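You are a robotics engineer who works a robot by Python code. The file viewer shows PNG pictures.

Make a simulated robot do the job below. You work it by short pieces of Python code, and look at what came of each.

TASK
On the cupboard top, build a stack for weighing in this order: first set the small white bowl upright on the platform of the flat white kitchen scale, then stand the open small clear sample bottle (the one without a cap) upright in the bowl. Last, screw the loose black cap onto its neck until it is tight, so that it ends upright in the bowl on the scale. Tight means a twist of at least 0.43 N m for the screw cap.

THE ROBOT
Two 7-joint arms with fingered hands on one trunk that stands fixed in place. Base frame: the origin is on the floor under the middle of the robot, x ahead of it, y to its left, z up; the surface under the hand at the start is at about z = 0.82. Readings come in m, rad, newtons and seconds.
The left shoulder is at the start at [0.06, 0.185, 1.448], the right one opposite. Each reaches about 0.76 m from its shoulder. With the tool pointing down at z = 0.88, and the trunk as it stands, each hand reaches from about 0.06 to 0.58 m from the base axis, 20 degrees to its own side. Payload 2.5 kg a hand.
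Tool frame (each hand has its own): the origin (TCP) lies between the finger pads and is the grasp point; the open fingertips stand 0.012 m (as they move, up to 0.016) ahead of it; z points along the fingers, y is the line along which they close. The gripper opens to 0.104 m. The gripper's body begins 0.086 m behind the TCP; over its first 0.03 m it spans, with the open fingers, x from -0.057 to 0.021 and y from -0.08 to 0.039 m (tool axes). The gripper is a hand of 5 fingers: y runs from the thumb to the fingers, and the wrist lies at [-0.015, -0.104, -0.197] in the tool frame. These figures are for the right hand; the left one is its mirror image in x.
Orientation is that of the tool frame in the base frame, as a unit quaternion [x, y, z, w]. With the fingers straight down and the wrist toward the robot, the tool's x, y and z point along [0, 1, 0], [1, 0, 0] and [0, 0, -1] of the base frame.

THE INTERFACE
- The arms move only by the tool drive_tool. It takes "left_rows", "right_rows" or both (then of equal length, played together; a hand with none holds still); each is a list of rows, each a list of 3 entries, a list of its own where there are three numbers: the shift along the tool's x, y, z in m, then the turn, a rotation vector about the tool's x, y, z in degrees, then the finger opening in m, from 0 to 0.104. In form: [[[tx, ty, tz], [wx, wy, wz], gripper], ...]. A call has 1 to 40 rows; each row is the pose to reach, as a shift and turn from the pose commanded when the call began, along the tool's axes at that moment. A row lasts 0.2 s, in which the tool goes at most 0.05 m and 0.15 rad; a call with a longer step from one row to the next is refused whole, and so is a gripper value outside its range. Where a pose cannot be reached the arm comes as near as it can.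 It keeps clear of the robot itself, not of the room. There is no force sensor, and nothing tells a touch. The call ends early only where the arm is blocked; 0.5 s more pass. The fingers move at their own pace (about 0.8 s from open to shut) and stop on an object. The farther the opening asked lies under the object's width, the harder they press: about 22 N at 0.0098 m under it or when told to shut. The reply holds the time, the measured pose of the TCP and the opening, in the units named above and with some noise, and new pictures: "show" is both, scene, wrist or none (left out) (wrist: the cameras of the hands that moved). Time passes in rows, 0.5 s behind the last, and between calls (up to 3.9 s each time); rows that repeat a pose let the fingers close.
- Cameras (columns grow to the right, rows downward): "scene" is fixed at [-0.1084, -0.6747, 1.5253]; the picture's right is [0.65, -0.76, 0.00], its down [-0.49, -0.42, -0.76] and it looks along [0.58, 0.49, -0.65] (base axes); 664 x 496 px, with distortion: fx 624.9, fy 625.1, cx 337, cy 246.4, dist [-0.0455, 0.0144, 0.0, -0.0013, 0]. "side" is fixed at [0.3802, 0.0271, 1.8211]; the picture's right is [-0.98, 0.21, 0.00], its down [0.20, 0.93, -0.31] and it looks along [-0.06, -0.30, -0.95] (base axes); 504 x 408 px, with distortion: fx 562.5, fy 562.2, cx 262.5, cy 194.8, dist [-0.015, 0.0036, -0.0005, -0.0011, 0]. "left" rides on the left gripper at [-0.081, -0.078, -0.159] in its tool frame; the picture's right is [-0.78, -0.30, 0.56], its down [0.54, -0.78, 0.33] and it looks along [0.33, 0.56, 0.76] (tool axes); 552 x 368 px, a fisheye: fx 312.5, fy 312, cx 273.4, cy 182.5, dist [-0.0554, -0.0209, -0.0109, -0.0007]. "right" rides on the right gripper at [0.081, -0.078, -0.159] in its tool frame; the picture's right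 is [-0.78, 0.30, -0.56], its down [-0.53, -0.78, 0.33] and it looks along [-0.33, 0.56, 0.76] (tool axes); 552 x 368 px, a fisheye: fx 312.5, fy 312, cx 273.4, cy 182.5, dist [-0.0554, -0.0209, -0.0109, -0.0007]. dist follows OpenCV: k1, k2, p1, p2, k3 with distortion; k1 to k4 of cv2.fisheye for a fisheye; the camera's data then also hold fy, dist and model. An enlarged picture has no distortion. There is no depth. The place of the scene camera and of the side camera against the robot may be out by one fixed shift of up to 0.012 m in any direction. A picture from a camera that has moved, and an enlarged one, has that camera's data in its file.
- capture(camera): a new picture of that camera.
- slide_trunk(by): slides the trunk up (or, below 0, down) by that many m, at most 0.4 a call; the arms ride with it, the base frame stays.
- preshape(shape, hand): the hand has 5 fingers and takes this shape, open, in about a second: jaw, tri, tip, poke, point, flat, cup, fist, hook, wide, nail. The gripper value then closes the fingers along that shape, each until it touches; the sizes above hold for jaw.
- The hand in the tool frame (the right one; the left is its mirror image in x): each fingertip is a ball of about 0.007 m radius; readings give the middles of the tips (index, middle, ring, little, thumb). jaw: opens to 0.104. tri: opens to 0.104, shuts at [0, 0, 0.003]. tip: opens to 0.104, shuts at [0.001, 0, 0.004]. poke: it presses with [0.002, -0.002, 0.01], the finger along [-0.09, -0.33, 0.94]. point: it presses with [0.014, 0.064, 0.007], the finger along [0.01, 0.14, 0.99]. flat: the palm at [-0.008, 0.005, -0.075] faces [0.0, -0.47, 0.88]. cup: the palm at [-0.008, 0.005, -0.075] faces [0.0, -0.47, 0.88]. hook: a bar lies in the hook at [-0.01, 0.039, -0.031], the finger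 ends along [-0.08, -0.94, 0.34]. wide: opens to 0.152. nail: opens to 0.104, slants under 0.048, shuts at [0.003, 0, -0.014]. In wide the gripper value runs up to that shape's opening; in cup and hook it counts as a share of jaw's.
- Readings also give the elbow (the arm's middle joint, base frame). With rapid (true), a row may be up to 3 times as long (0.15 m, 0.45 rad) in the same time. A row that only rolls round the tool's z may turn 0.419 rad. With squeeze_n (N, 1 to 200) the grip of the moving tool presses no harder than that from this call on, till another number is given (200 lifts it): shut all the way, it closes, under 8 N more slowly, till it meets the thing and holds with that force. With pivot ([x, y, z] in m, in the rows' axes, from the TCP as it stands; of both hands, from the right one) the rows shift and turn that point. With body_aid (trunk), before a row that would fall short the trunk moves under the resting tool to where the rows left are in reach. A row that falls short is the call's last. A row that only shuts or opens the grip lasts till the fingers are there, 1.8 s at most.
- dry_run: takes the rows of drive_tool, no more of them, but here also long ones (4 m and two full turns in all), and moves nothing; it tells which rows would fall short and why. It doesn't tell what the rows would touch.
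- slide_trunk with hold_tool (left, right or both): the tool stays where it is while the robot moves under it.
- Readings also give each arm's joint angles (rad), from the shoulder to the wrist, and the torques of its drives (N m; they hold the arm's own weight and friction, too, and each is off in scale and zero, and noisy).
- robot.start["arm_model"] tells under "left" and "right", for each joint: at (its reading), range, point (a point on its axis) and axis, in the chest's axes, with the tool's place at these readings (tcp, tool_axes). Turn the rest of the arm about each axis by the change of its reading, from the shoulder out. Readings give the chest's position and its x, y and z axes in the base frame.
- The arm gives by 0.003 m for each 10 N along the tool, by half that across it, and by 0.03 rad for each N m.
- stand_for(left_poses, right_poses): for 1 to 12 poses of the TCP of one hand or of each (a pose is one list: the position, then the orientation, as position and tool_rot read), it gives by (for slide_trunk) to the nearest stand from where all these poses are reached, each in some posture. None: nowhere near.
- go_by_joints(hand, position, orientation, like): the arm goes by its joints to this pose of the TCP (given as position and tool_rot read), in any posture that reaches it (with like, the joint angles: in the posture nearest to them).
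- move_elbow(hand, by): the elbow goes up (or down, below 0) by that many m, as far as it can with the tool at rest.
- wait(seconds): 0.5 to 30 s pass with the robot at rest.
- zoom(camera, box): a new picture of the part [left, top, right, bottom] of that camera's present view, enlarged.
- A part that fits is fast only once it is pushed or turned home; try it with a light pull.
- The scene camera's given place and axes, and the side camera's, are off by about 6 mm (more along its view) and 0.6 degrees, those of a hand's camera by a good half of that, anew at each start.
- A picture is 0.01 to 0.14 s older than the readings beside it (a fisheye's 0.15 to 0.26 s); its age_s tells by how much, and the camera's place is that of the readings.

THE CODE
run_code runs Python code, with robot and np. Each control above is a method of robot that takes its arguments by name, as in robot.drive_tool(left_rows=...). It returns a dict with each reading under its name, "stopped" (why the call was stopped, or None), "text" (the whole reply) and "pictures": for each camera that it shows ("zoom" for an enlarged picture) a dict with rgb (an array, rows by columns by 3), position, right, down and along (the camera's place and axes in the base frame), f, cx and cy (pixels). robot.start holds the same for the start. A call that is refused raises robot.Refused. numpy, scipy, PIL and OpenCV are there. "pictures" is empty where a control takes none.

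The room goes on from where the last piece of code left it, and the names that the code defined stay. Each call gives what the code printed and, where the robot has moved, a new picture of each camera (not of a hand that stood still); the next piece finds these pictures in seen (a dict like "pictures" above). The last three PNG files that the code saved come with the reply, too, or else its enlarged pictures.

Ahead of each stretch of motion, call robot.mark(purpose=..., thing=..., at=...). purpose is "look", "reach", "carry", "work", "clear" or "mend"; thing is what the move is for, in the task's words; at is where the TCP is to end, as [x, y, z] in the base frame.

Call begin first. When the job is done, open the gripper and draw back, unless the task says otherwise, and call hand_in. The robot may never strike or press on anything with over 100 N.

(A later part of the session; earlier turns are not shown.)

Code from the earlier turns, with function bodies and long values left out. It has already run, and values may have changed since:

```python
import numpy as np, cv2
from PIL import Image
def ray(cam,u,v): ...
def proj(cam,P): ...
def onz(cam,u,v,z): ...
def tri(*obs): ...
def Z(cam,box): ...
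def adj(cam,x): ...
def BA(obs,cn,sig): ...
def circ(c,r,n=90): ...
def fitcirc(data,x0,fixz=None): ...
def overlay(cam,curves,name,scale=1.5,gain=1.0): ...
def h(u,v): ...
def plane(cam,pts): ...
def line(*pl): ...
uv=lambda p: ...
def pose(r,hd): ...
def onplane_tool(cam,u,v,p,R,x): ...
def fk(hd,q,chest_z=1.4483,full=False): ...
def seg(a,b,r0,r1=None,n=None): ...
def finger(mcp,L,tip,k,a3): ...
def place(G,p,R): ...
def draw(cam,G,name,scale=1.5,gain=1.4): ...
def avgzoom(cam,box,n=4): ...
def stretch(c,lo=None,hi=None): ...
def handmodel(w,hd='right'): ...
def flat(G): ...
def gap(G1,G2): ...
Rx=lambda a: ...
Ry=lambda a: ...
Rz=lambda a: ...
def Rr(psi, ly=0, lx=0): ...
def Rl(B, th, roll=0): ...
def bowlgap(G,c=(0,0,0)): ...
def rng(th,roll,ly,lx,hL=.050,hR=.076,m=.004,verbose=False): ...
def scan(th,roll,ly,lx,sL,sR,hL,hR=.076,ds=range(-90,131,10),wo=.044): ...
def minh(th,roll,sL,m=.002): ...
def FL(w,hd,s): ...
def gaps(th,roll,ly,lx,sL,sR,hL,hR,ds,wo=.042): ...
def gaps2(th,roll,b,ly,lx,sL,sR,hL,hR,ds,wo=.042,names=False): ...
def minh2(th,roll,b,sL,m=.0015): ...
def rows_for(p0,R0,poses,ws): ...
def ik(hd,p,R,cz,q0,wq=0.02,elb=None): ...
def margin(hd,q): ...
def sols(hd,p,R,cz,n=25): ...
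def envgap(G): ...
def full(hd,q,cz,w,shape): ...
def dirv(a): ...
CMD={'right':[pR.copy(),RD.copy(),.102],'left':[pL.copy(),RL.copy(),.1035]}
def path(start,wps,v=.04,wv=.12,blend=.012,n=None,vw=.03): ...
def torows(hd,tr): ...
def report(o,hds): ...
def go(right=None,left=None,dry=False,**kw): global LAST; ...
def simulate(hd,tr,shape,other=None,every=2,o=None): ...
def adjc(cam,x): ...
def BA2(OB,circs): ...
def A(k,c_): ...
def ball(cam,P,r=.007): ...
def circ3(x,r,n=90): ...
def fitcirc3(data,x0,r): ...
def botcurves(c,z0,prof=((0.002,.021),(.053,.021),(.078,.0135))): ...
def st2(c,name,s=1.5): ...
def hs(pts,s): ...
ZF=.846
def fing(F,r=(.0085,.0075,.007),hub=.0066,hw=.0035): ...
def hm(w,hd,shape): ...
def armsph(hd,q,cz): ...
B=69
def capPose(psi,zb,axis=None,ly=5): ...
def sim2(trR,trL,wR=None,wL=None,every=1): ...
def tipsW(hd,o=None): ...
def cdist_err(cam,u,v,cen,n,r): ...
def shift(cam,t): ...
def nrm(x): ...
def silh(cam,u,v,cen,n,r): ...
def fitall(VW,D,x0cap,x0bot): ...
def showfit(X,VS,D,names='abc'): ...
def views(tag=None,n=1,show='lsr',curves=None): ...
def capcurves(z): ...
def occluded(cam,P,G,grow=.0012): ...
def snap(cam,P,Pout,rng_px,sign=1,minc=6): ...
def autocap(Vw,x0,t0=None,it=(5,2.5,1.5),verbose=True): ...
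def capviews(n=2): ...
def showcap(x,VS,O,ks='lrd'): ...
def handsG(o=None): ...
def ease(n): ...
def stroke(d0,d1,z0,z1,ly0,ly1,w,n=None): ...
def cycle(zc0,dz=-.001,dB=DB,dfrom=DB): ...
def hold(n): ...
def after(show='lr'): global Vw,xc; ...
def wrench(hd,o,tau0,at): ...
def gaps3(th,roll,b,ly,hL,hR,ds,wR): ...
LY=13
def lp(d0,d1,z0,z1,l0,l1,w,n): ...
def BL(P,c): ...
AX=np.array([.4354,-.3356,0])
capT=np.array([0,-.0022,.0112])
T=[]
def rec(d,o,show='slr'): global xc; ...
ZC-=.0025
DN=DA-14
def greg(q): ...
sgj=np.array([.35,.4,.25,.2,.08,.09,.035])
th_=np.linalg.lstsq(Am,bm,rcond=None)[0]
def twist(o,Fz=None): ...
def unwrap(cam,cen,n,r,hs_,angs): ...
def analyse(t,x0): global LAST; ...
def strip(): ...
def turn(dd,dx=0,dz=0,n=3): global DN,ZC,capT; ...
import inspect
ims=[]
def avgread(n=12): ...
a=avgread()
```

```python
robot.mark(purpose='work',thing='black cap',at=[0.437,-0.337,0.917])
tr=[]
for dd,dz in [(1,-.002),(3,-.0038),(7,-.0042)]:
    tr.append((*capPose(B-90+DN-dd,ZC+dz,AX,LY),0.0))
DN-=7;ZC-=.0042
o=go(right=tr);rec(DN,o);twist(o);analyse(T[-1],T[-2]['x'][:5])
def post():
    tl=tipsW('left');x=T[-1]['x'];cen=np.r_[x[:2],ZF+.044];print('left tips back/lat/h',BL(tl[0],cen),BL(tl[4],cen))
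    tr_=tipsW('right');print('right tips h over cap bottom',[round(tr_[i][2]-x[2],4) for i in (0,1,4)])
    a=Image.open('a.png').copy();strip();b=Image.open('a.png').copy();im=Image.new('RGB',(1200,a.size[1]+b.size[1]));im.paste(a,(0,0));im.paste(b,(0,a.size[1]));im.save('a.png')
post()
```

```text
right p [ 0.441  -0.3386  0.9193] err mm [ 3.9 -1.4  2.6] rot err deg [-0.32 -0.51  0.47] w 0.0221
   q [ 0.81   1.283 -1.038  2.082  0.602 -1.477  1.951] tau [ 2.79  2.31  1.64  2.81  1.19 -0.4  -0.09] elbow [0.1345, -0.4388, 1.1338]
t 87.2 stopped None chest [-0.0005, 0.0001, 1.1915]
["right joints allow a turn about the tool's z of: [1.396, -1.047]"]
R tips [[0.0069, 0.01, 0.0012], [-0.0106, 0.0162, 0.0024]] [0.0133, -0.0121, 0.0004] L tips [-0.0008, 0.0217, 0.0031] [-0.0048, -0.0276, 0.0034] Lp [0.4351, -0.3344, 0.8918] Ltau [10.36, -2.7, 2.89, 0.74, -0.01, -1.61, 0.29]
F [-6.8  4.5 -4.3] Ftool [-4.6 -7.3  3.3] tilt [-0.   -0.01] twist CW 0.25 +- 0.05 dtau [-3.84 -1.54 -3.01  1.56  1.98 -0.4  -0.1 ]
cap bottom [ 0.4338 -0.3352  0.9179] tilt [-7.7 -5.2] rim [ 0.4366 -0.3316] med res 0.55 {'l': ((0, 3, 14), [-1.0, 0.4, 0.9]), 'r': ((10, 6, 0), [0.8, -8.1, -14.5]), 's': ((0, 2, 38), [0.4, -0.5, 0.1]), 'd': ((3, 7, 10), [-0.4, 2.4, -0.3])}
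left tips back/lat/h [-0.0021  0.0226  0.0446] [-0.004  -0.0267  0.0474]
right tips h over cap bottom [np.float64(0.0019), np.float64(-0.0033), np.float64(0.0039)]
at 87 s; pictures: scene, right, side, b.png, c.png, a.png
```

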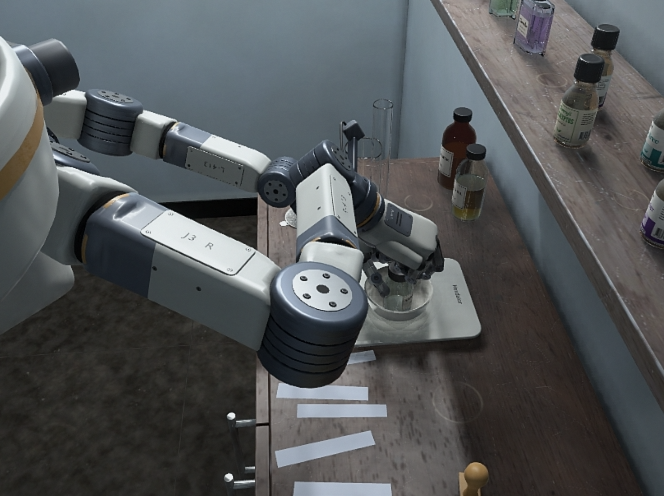

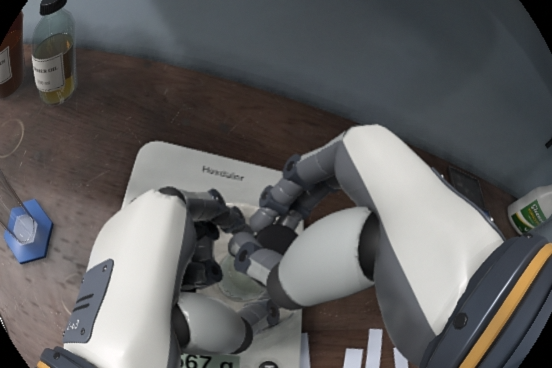

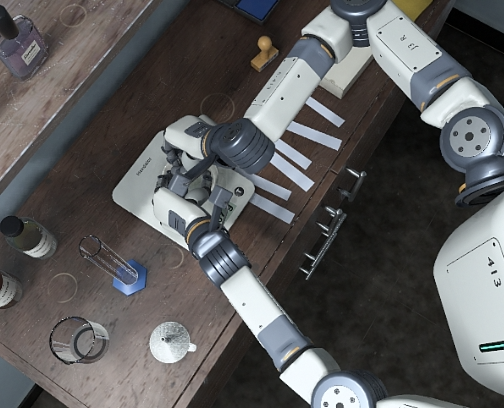

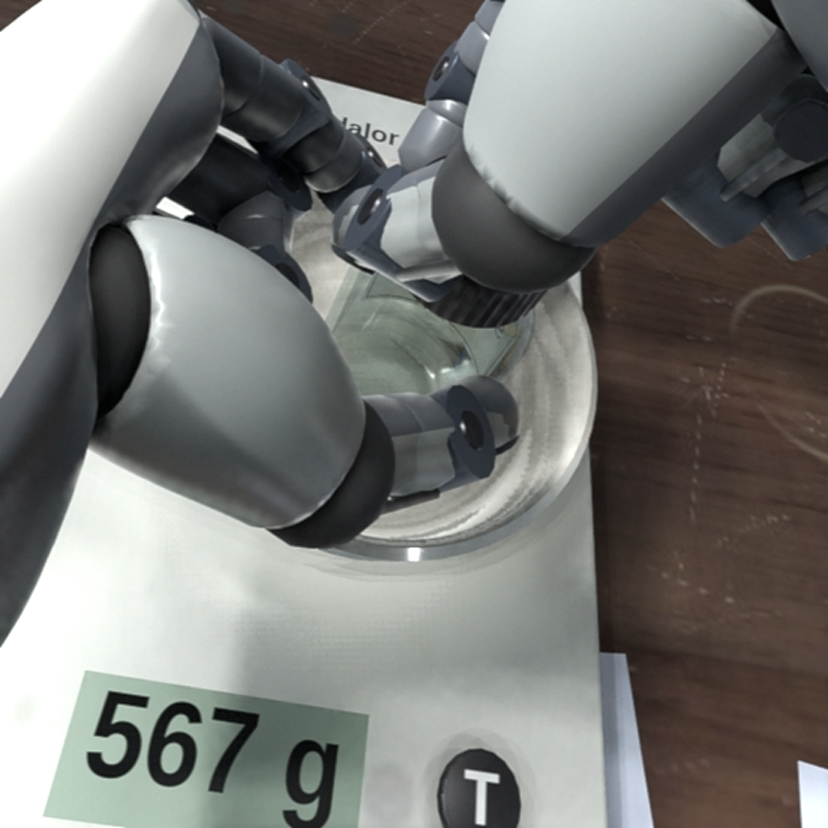

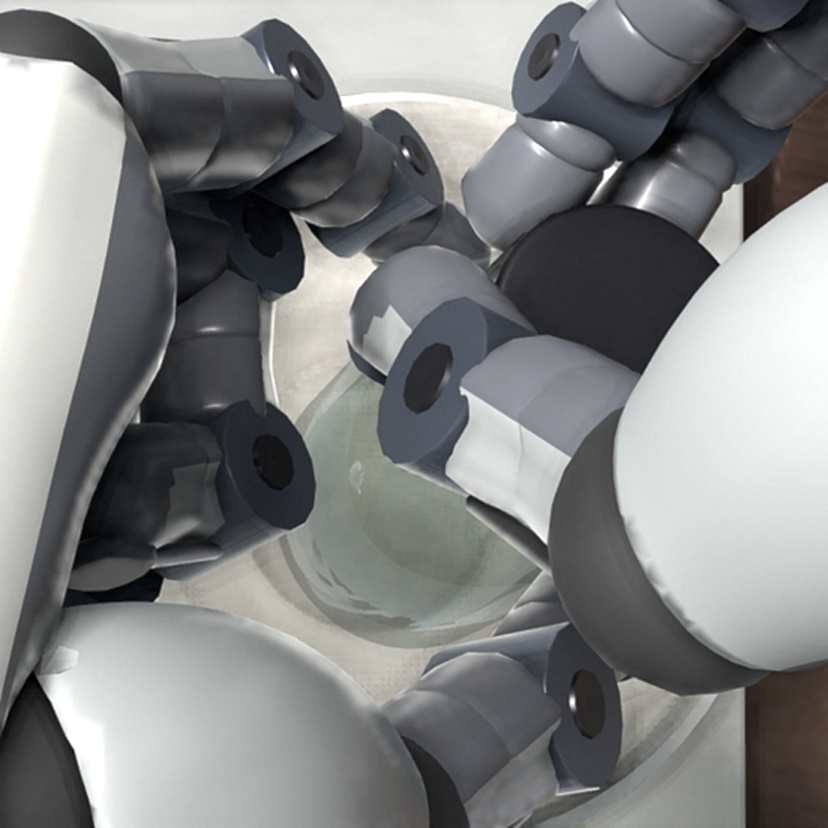

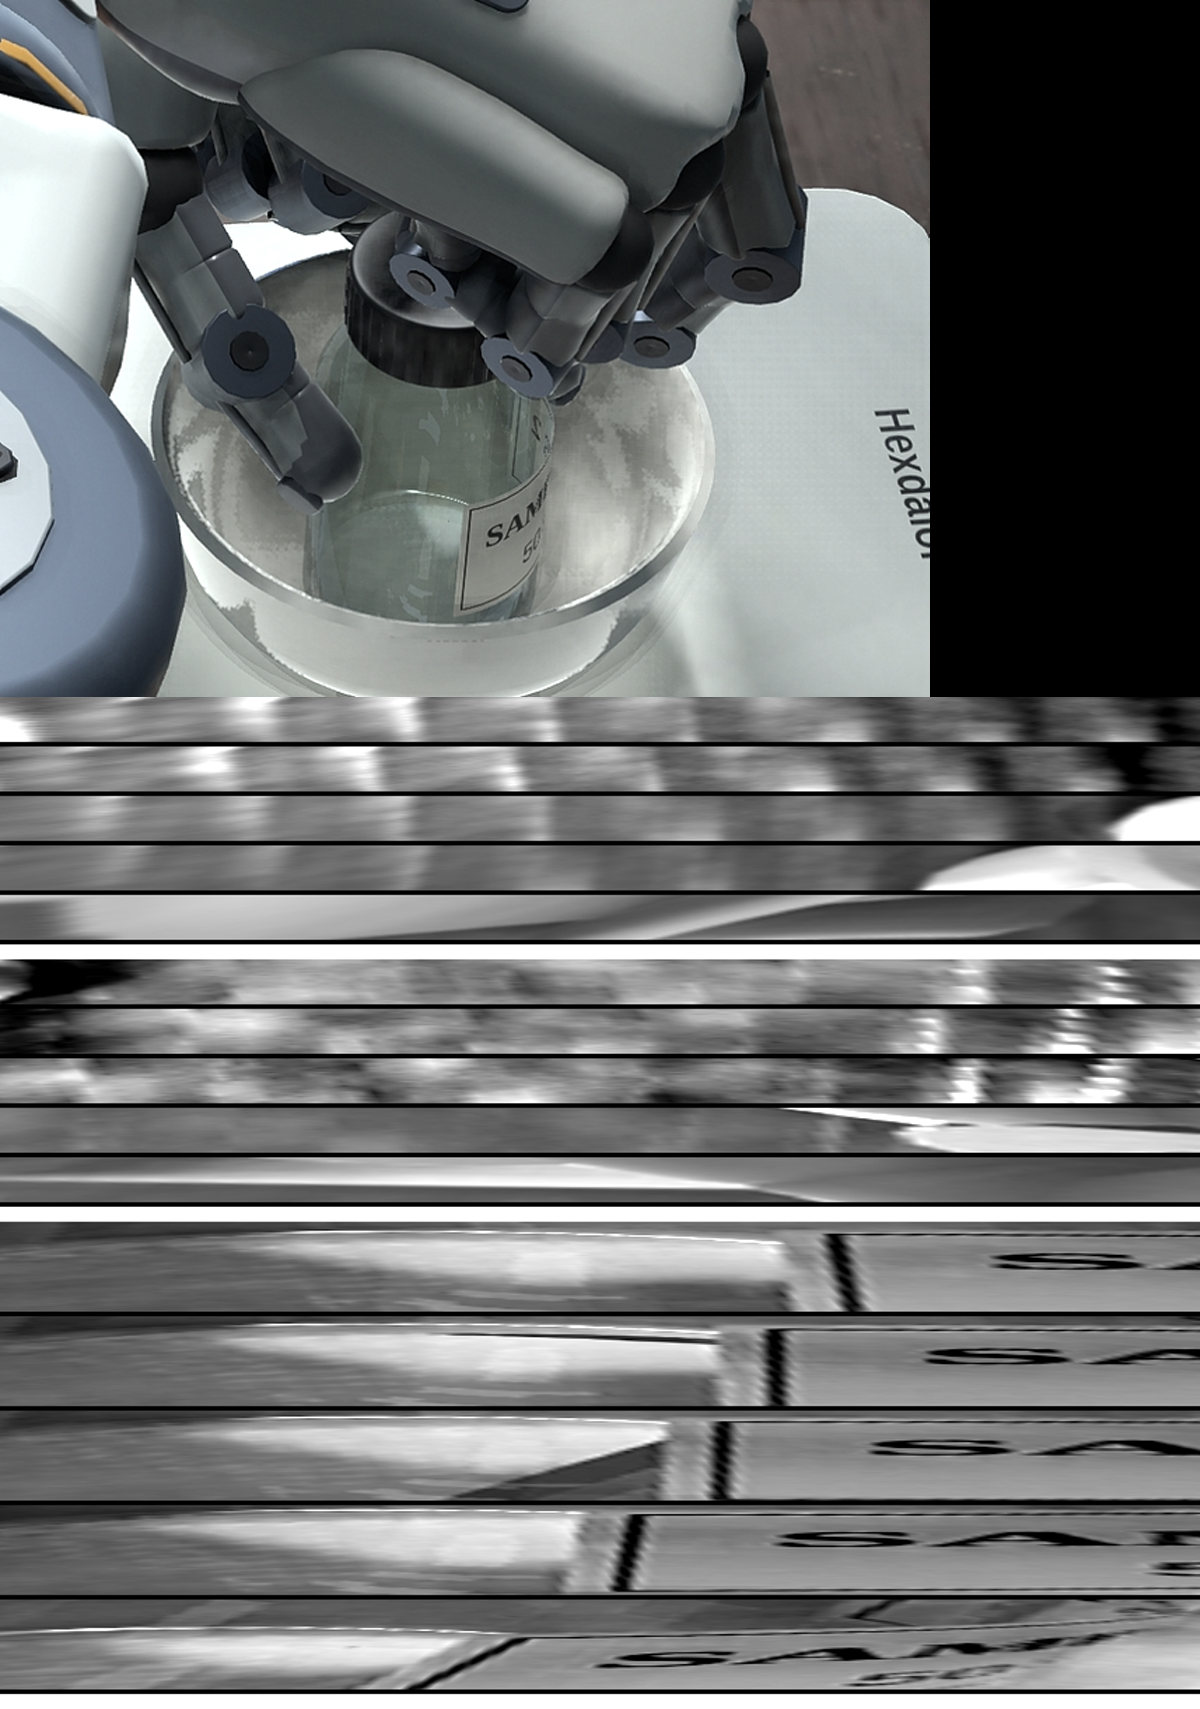

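```python
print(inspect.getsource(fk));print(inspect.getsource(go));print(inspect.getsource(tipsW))
from scipy.spatial.transform import Rotation as Rot
def Jac(h,o,at):
    q=o[h+'_joint angles'];p,R,pts,ax=fk(h,q,1.19,True);at=p+R@at
    return np.hstack([np.cross(ax,at-pts),ax])
t0=np.array(T[0]['o']['left_joint torques'])
for t in T:
    o=t['o'];J=Jac('left',o,np.array([0,0,.004]));dt=np.array(o['left_joint torques'])-t0
    sg=np.array([.2,.2,.15,.12,.05,.05,.03])
    Aw=np.vstack([J/sg[:,None],np.eye(6)[3:5]/.1]);w=np.linalg.lstsq(Aw,np.r_[dt/sg,0,0],rcond=None)[0];sd=np.sqrt(np.diag(np.linalg.inv(Aw.T@Aw)))
    Rm=Rot.from_quat(o['right_tool_rot']).as_matrix();e=Rot.from_matrix(Rm@t['cmd'][1].T).as_rotvec()
    Rl_=Rot.from_quat(o['left_tool_rot']).as_matrix();el=Rot.from_matrix(Rl_@CMD['left'][1].T).as_rotvec()
    print(t['d'],'left wrench',w.round(2),'sd',sd[5].round(2),'R rot err',np.degrees(e).round(2),'L rot err',np.degrees(el).round(2))
print(Jac('right',T[3]['o'],np.array([0,-.002,.004])).round(3))
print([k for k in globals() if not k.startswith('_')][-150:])
print(T[-1]['o']['text'])
```

```text
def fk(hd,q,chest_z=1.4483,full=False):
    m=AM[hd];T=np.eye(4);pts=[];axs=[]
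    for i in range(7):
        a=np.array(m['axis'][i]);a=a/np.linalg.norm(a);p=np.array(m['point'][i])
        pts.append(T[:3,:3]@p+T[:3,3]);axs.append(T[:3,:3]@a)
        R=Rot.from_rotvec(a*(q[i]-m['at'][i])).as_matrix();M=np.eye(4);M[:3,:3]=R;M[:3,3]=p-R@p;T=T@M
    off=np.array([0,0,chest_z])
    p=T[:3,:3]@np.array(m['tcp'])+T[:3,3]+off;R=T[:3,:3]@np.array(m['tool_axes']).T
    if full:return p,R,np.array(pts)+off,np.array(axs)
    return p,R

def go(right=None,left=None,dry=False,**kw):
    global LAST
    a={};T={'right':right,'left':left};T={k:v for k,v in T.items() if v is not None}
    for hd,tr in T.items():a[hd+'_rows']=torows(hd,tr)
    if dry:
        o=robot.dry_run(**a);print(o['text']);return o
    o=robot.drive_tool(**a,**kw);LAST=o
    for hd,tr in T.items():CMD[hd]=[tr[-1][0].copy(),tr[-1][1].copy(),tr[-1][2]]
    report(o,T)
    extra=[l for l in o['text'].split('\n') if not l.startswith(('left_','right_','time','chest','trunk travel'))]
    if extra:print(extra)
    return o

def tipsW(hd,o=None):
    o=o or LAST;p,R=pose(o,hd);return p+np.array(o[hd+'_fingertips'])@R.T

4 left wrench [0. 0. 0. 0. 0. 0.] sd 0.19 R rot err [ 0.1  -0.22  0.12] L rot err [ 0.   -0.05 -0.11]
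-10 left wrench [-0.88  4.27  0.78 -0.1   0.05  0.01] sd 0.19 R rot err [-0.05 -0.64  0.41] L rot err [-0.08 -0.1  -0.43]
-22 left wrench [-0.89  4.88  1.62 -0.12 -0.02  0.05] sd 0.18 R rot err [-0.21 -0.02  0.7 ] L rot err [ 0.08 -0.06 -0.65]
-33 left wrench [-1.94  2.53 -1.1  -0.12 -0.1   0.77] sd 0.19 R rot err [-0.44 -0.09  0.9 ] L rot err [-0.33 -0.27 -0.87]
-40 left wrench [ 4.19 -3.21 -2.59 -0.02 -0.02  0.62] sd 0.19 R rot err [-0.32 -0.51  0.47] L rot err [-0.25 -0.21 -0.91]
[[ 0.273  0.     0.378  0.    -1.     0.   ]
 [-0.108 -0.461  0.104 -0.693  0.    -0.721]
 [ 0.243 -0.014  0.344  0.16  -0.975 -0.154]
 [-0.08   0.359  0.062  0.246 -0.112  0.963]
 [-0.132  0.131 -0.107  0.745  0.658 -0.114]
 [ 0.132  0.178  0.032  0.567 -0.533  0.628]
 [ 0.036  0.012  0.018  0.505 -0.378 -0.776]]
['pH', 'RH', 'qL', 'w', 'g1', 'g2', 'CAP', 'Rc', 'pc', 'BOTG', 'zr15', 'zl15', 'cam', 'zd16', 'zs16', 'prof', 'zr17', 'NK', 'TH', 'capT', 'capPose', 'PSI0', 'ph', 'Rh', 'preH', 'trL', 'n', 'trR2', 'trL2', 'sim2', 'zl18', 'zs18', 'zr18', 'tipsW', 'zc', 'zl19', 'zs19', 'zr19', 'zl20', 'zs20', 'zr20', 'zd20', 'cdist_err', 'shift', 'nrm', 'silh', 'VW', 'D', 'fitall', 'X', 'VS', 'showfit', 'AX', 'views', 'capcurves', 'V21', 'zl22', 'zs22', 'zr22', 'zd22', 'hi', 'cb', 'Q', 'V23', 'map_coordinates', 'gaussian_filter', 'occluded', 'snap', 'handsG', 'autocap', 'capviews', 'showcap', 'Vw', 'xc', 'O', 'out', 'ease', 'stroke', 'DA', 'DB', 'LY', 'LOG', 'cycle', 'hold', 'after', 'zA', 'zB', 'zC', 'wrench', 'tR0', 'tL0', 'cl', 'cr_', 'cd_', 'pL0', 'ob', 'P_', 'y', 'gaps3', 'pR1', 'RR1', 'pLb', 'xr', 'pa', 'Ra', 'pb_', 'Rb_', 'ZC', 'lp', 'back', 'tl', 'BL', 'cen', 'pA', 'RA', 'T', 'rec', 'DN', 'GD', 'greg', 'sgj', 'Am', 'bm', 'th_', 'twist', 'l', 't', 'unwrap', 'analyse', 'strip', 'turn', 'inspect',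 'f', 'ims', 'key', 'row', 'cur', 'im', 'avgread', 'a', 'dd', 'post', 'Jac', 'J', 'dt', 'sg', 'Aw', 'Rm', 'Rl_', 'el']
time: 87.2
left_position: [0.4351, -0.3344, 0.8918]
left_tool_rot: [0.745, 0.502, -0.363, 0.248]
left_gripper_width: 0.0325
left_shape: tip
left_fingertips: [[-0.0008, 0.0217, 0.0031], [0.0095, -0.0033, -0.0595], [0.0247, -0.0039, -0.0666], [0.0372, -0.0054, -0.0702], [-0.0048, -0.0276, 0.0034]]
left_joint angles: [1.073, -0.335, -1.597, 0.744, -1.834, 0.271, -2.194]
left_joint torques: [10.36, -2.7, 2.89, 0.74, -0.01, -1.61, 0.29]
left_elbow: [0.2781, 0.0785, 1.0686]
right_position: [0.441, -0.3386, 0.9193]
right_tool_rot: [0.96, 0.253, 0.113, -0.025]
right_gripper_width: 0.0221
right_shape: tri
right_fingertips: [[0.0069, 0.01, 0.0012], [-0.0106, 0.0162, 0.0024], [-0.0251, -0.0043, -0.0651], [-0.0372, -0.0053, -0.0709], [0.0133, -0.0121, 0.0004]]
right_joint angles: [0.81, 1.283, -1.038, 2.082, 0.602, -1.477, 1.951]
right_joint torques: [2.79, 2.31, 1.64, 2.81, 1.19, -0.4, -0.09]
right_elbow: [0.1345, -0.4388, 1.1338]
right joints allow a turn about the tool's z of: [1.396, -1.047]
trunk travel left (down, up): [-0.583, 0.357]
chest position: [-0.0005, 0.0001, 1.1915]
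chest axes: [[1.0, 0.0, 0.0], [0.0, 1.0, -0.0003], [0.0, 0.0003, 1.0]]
at 87 s; pictures: none, as the robot has not moved
```

```python
p0,R0,_=CMD['right']
capT0=capT.copy()
tr=[(p0+[0,0,.001],R0,.044),(p0+[0,0,.003],R0,.044),(p0+[0,0,.004],R0,.044)]
capT=np.array([-.0005,-.0022,.0112]);AX=np.array([.4352,-.3358,0]);ZC=.9135
tr+=stroke(DN,4,.9100,ZC,LY,LY,.044,n=8)
go(right=tr,dry=True)
print([np.round(t[0],4).tolist() for t in tr])
```

```text
every row is in reach
right fingertips at the last pose, as now bent (base frame): [[0.446, -0.334, 0.925], [0.446, -0.351, 0.92], [0.422, -0.374, 0.981], [0.417, -0.386, 0.984], [0.442, -0.325, 0.932]]
[[0.4371, -0.3372, 0.9177], [0.4371, -0.3372, 0.9197], [0.4371, -0.3372, 0.9207], [0.4347, -0.3387, 0.9213], [0.435, -0.3388, 0.9218], [0.4353, -0.3388, 0.9223], [0.4356, -0.3388, 0.9228], [0.4359, -0.3387, 0.9233], [0.4363, -0.3386, 0.9238], [0.4366, -0.3385, 0.9243], [0.4367, -0.3384, 0.9245]]
at 87 s; pictures: scene, side
```

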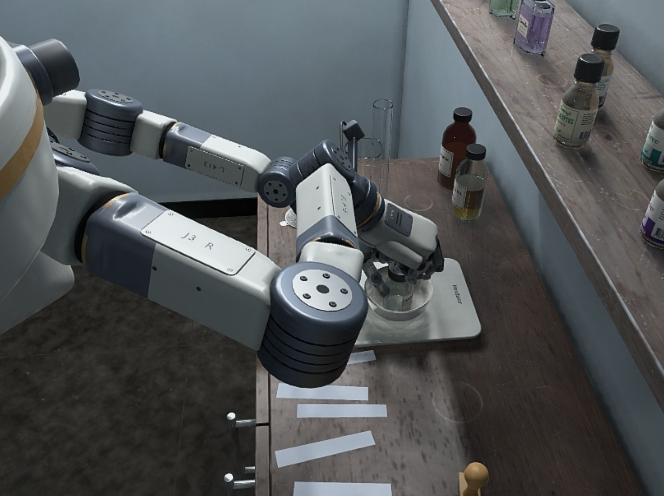

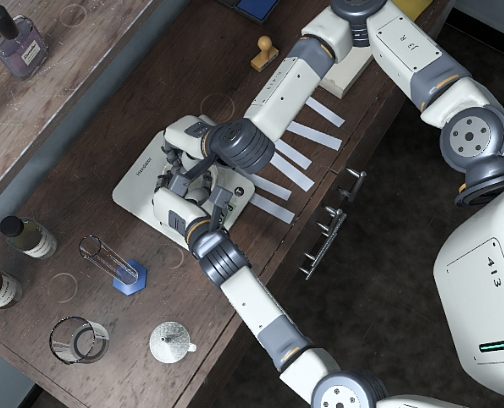

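```python
robot.mark(purpose='reach',thing='black cap',at=[0.4367,-0.3384,0.9245])
tr=[(p0,R0,.044),(p0+[0,0,.002],R0,.044)]+stroke(DN,4,.9100,ZC,LY,LY,.044,n=8)
o=go(right=tr);DN=4
Told=T;T=[]
rec(DN,o);twist(o);analyse(T[-1],Told[3]['x'][:5]*[1,1,1,0,0]);post()
```

```text
right p [ 0.4365 -0.3378  0.9232] err mm [-0.2  0.6 -1.3] rot err deg [0.16 0.11 0.06] w 0.0445
   q [ 0.754  1.541 -1.035  1.974  1.021 -0.737  1.045] tau [ 5.52  5.27  4.91  1.07 -0.41  0.63  0.06] elbow [0.0849, -0.455, 1.1799]
t 90.7 stopped None chest [-0.0006, 0.0, 1.1916]
["right joints allow a turn about the tool's z of: [2.618, -0.175]"]
R tips [[0.0085, 0.0292, 0.0042], [-0.009, 0.0289, 0.0036]] [-0.0003, -0.0302, 0.0031] L tips [-0.0012, 0.0233, 0.0039] [-0.0017, -0.0273, 0.0034] Lp [0.4388, -0.3354, 0.892] Ltau [9.05, -3.2, 1.83, 1.95, -0.12, -0.88, -0.22]
F [-0.1  0.4  0.1] Ftool [ 0.3 -0.2  0. ] tilt [-0.01 -0.02] twist CW 0.04 +- 0.05 dtau [-0.18  0.39 -0.17  0.36 -0.06  0.08  0.06]
cap bottom [ 0.4348 -0.3374  0.9152] tilt [0.5 0.1] rim [ 0.4387 -0.3333] med res 0.38 {'l': ((32, 30, 0), [-1.6, 0.7, 1.5]), 'r': ((29, 29, 15), [0.6, -1.7, 0.6]), 's': ((0, 27, 14), [0.9, 0.2, 0.8]), 'd': ((31, 29, 13), [-0.6, -0.1, -0.1])}
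left tips back/lat/h [-0.0005  0.0263  0.0446] [-0.0004 -0.0243  0.0452]
right tips h over cap bottom [np.float64(0.0058), np.float64(0.0024), np.float64(0.005)]
at 91 s; pictures: scene, right, side, b.png, c.png, a.png
```

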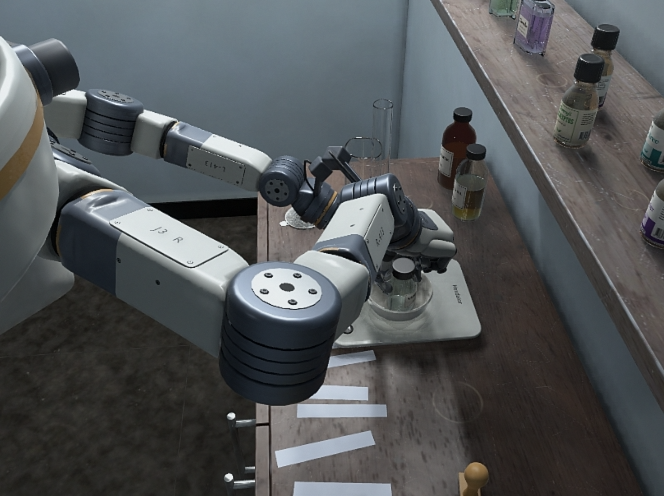

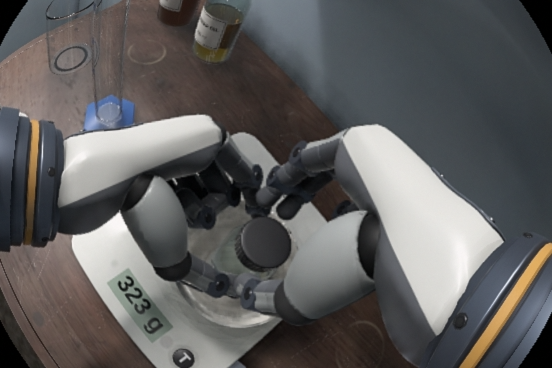

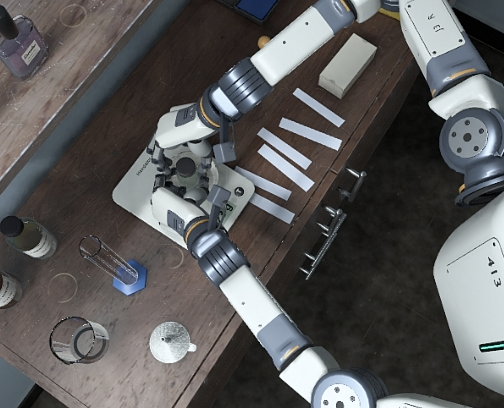

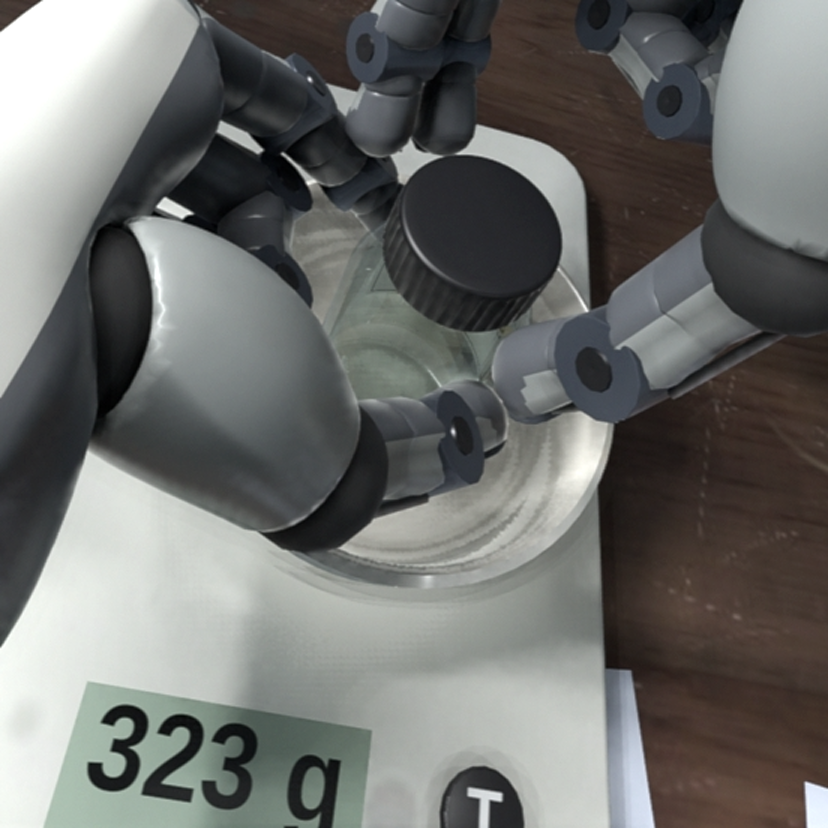

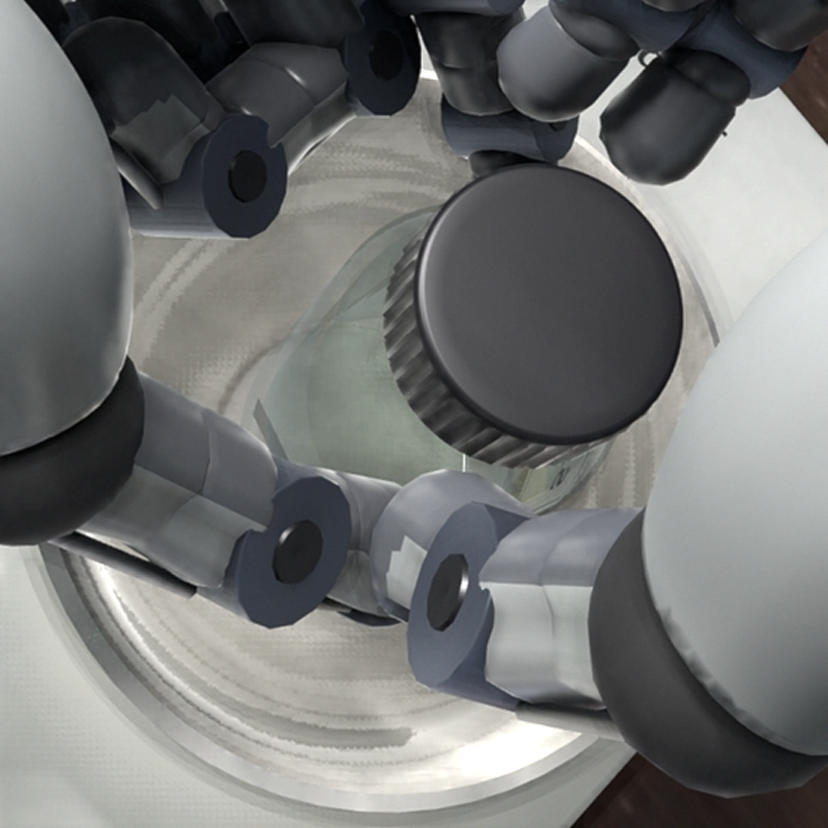

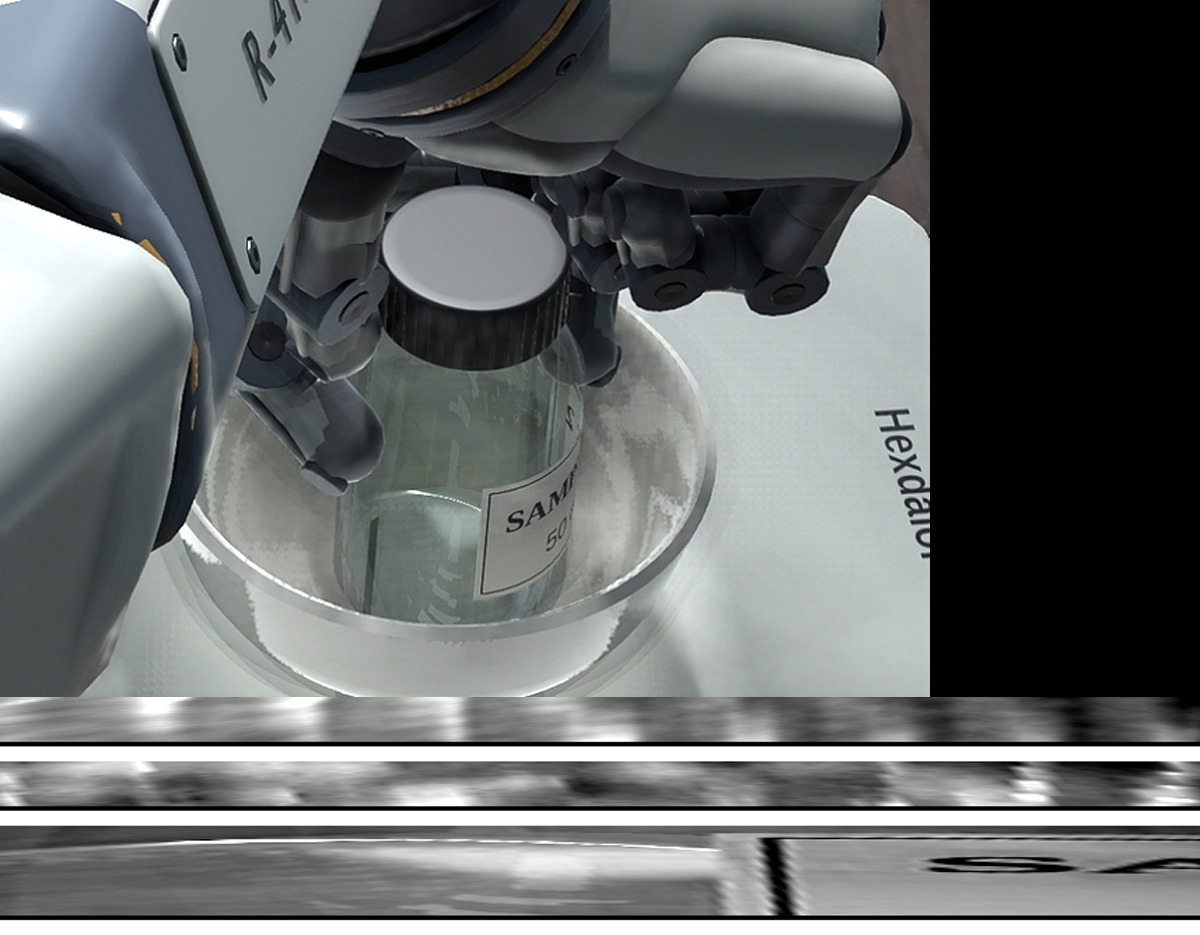

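```python
def capInHand(t):
    o=t['o'];p,R=pose(o,'right');x=t['x'];sh=x[10:13];mid=x[:3]+[0,0,.0065]
    c=R.T@(mid-p-sh);tp=np.array(o['right_fingertips'])
    up=R.T@[0,0,1.];out=[]
    for i in(0,1,4):
        d=tp[i]-c;h=d@up;d=d-h*up;out.append((round(np.linalg.norm(d)*1000,1),round(np.degrees(np.arctan2(d[0],abs(d[1]))),0),round(h*1000,1)))
    print(t['d'],'cap mid in hand mm',(c*1000).round(1),'tips (dist,ang,h)',[tuple(map(float,a)) for a in out],'cmd-axis',(p+R@[c[0],c[1],c[2]]).round(4))
for t in Told[:4]+T:capInHand(t)
print(CMD['right'][0],CMD['left'][0])
```

```text
4 cap mid in hand mm [ 1.6 -1.4  1.8] tips (dist,ang,h) [(19.8, 22.0, -0.1), (21.3, -28.0, -3.6), (21.1, -3.0, -1.7)] cmd-axis [ 0.4368 -0.3359  0.9203]
-10 cap mid in hand mm [-1.7 -1.3  1.9] tips (dist,ang,h) [(21.0, 28.0, 1.2), (21.5, -20.0, -3.9), (21.1, -5.0, -0.1)] cmd-axis [ 0.4362 -0.3365  0.9203]
-22 cap mid in hand mm [-2.1 -1.5  3.1] tips (dist,ang,h) [(20.2, 29.0, 1.4), (20.6, -18.0, -2.4), (20.7, -9.0, 0.7)] cmd-axis [ 0.4364 -0.3364  0.9199]
-33 cap mid in hand mm [-3.  -3.7  3.1] tips (dist,ang,h) [(23.6, 29.0, 2.8), (23.1, -14.0, -0.6), (18.0, -3.0, 0.6)] cmd-axis [ 0.4344 -0.3352  0.9193]
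4 cap mid in hand mm [ 0.8 -2.9  2.4] tips (dist,ang,h) [(33.0, 14.0, -0.1), (33.1, -16.0, -3.5), (27.4, -2.0, -0.8)] cmd-axis [ 0.4342 -0.3357  0.921 ]
[ 0.4367 -0.3384  0.9245] [ 0.4373 -0.3352  0.8925]
at 91 s; pictures: none, as the robot has not moved
```

```python
robot.mark(purpose='work',thing='black cap',at=[0.436,-0.337,0.923])
p0,R0,_=CMD['right'];tr=[(p0,R0,0.0)]
c0=capT.copy();n=6
for u in np.arange(1,n+1)/n:
    capT=c0+[-.001*min(1,u*1.5),0,0];tr.append((*capPose(B-90+4-35*u,ZC-.0015*u,AX,LY),0.0))
DN=-31;ZC-=.0015
o=go(right=tr)
def roterr(o):
    e=Rot.from_matrix(Rot.from_quat(o['right_tool_rot']).as_matrix()@CMD['right'][1].T).as_rotvec();el=Rot.from_matrix(Rot.from_quat(o['left_tool_rot']).as_matrix()@CMD['left'][1].T).as_rotvec()
    print('rot err R',np.degrees(e).round(2),'L',np.degrees(el).round(2))
rec(DN,o);twist(o);roterr(o);analyse(T[-1],T[-2]['x'][:5]);post();capInHand(T[-1])
```

```text
right p [ 0.4366 -0.3373  0.9244] err mm [0.9 0.9 1.1] rot err deg [-0.33 -0.62  0.62] w 0.0207
   q [ 0.757  1.37  -0.998  2.115  0.637 -1.321  1.82 ] tau [ 5.23  5.08  4.13 -0.02 -0.73 -0.72  0.16] elbow [0.1146, -0.4492, 1.1488]
t 93.6 stopped None chest [-0.0008, 0.0, 1.1916]
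["right joints allow a turn about the tool's z of: [1.571, -0.873]"]
R tips [[0.01, 0.013, 0.0028], [-0.0076, 0.0196, 0.0043]] [-0.0065, -0.0205, 0.0018] L tips [-0.0032, 0.0252, 0.0039] [0.0023, -0.0248, 0.0015] Lp [0.435, -0.3359, 0.8936] Ltau [8.81, -0.62, 1.81, 1.2, -0.15, -0.53, -0.19]
F [-0.9 -2.2 -1.6] Ftool [-2.4  1.2  1.1] tilt [-0.01  0.  ] twist CW 0.33 +- 0.05 dtau [-0.96  0.8  -0.6  -1.15  0.03 -0.82  0.15]
rot err R [-0.33 -0.62  0.62] L [-0.11  0.13 -0.74]
cap bottom [ 0.4326 -0.3382  0.915 ] tilt [ 2.5 -3.4] rim [ 0.4368 -0.3342] med res 0.41 {'l': ((20, 10, 10), [-0.7, -0.7, 0.3]), 'r': ((30, 13, 9), [0.6, -0.2, 1.1]), 's': ((0, 5, 35), [0.2, -0.5, 0.0]), 'd': ((17, 10, 8), [-0.2, 0.9, -0.3])}
left tips back/lat/h [-0.0024  0.0265  0.0477] [ 0.0036 -0.0234  0.0449]
right tips h over cap bottom [np.float64(0.0092), np.float64(0.0037), np.float64(0.006)]
-31 cap mid in hand mm [-4.8 -2.4  2.9] tips (dist,ang,h) [(21.0, 42.0, 3.7), (22.1, -6.0, -1.7), (18.2, -6.0, 0.5)] cmd-axis [ 0.432  -0.338   0.9204]
at 94 s; pictures: scene, right, left, side, b.png, c.png, a.png
```

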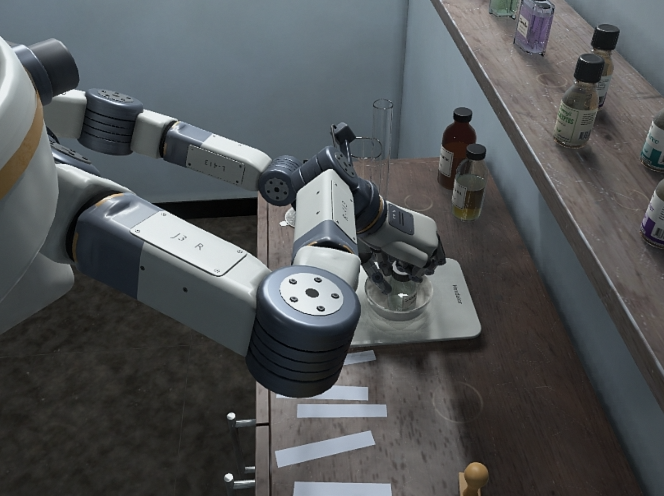

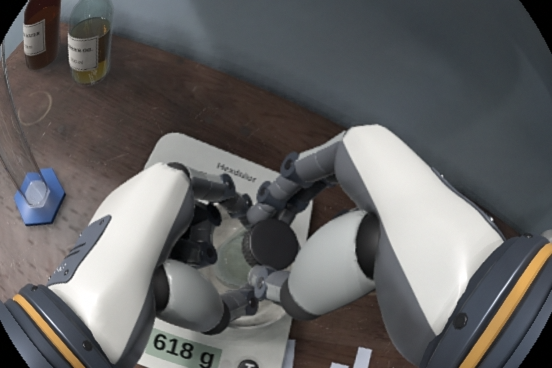

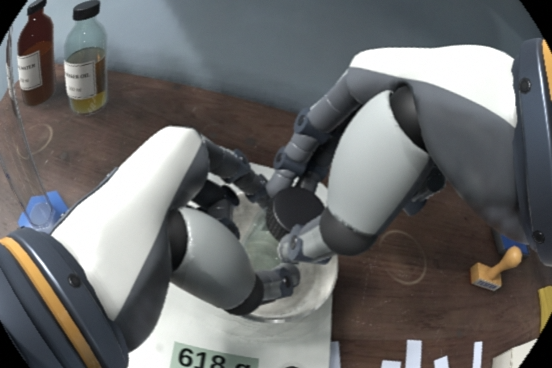

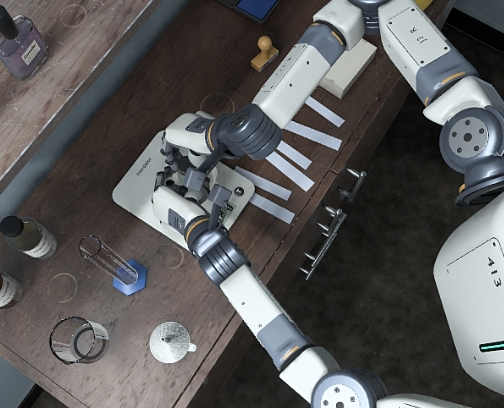

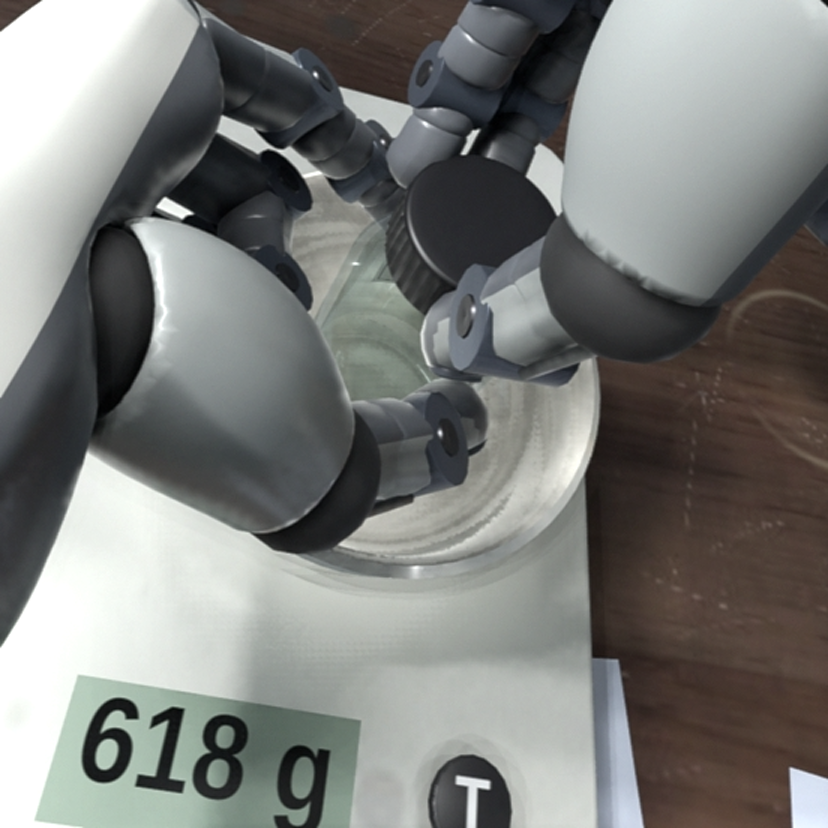

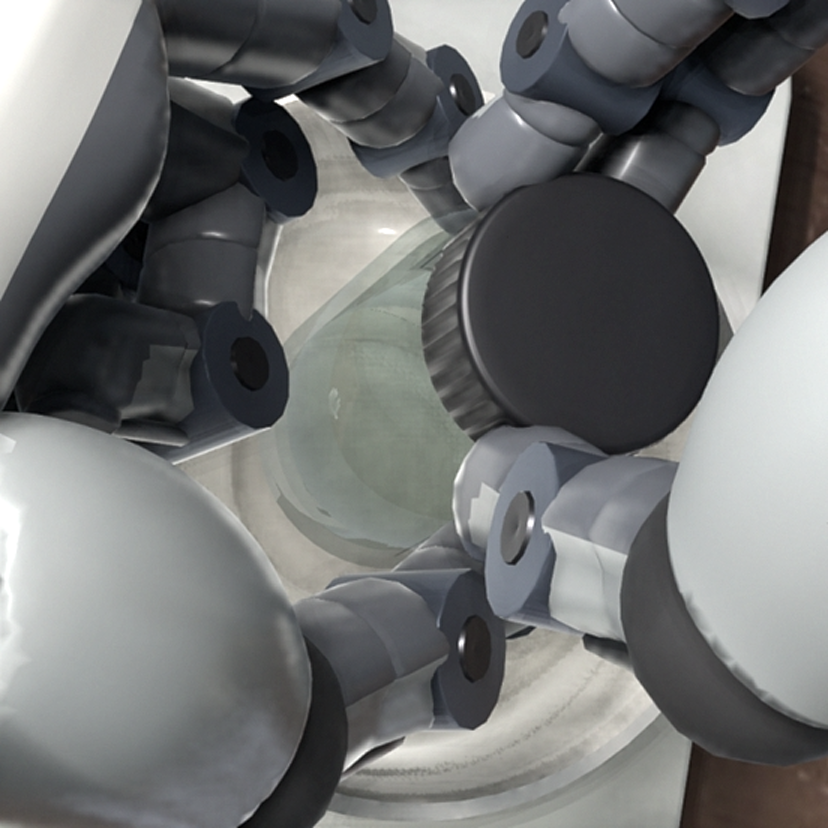

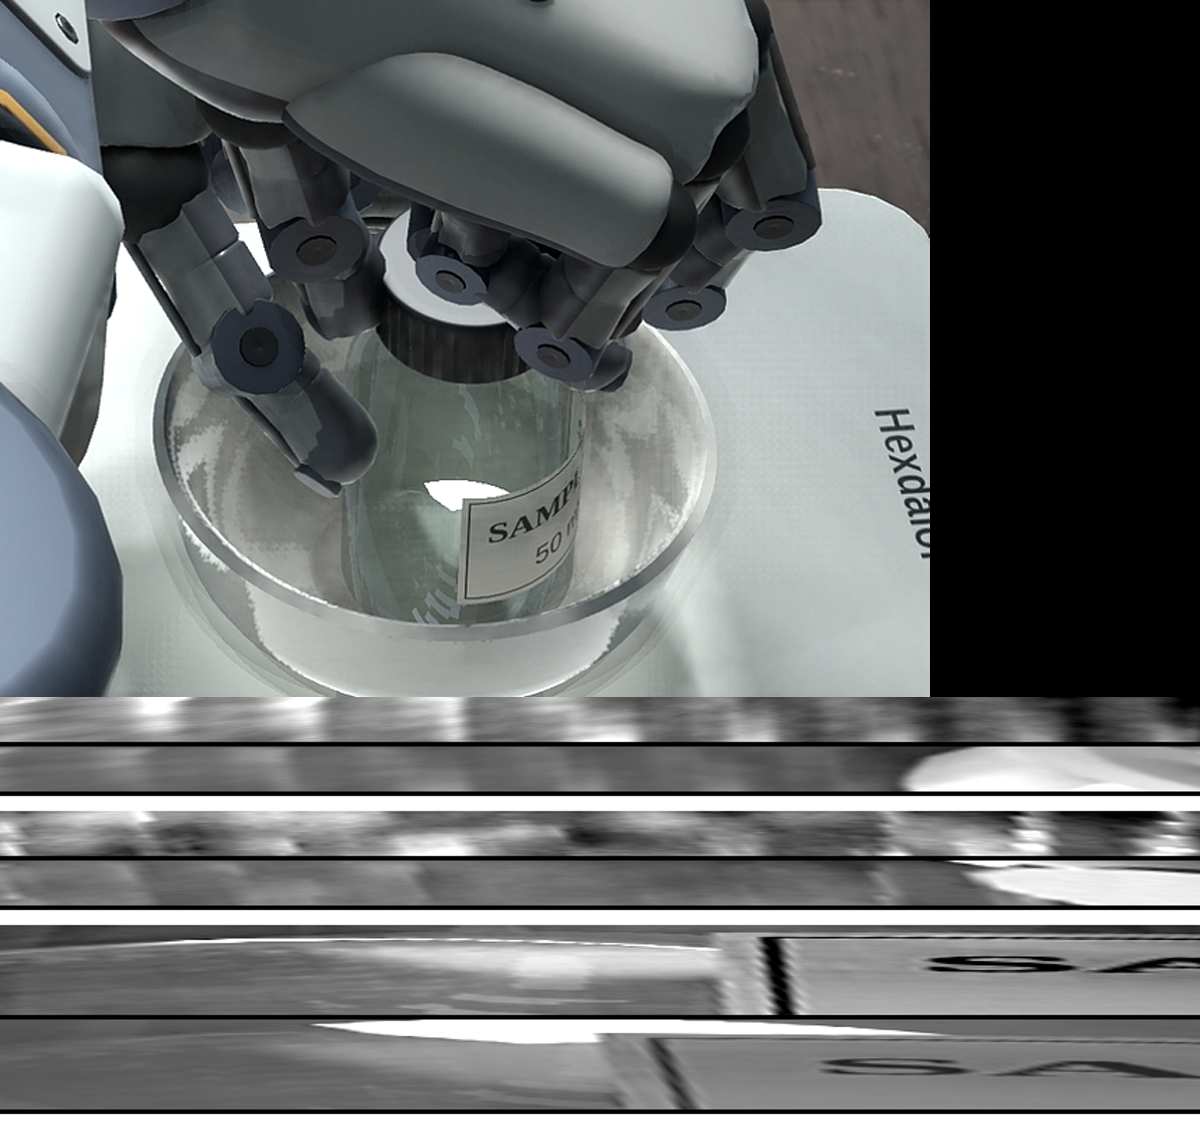

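```python
robot.mark(purpose='mend',thing='black cap',at=[0.436,-0.341,0.924])
p0,R0,_=CMD['right'];tr=[(p0,R0,.044)]
c0=capT.copy();c1=np.array([.0018,-.0022,.0112]);z0=ZC;ZC=.9135
for u in ease(7):
    capT=c0+(c1-c0)*u;tr.append((*capPose(B-90+DN+(4-DN)*u,z0+(ZC-z0)*u,AX,LY),.044))
DN=4
o=go(right=tr)
T2=T;T=[]
rec(DN,o);twist(o);roterr(o);analyse(T[-1],T2[0]['x'][:5]*[1,1,1,0,0]);post();capInHand(T[-1])
```

```text
right p [ 0.4347 -0.3399  0.9232] err mm [-1.4  0.6 -0.8] rot err deg [ 0.15  0.12 -0.  ] w 0.0436
   q [ 0.719  1.548 -1.004  1.972  1.028 -0.73   1.037] tau [ 5.3   5.33  4.97  0.61 -0.28  0.65 -0.01] elbow [0.0817, -0.4576, 1.178]
t 96.3 stopped None chest [-0.0006, 0.0, 1.1916]
["right joints allow a turn about the tool's z of: [2.618, -0.175]"]
R tips [[0.0088, 0.0296, 0.0041], [-0.0095, 0.0292, 0.0034]] [0.0003, -0.031, 0.0036] L tips [-0.0007, 0.0236, 0.0034] [-0.0015, -0.0263, 0.0035] Lp [0.4392, -0.3331, 0.8927] Ltau [9.07, -3.67, 2.07, 2.25, -0.01, -0.93, -0.16]
F [ 0.3  0.1 -0.5] Ftool [0.1 0.2 0.5] tilt [ 0.02 -0.  ] twist CW -0.03 +- 0.05 dtau [-0.36  0.25 -0.11 -0.08  0.06  0.1  -0.01]
rot err R [ 0.15  0.12 -0.  ] L [-0.24 -0.15 -0.2 ]
cap bottom [ 0.4358 -0.3378  0.9149] tilt [1.  0.5] rim [ 0.4386 -0.3338] med res 0.38 {'l': ((32, 32, 0), [-1.8, 1.0, 2.2]), 'r': ((27, 27, 17), [0.0, -1.2, -0.6]), 's': ((0, 27, 17), [1.0, 0.1, 0.6]), 'd': ((31, 31, 11), [-0.4, -0.1, -0.1])}
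left tips back/lat/h [0.0024 0.0251 0.0453] [ 0.002  -0.0248  0.0456]
right tips h over cap bottom [np.float64(0.0063), np.float64(0.0028), np.float64(0.005)]
4 cap mid in hand mm [3.1 0.  2. ] tips (dist,ang,h) [(30.2, 11.0, -0.9), (31.5, -22.0, -4.3), (31.1, -4.0, -2.1)] cmd-axis [ 0.4357 -0.3366  0.922 ]
at 96 s; pictures: scene, right, left, side, b.png, c.png, a.png
```

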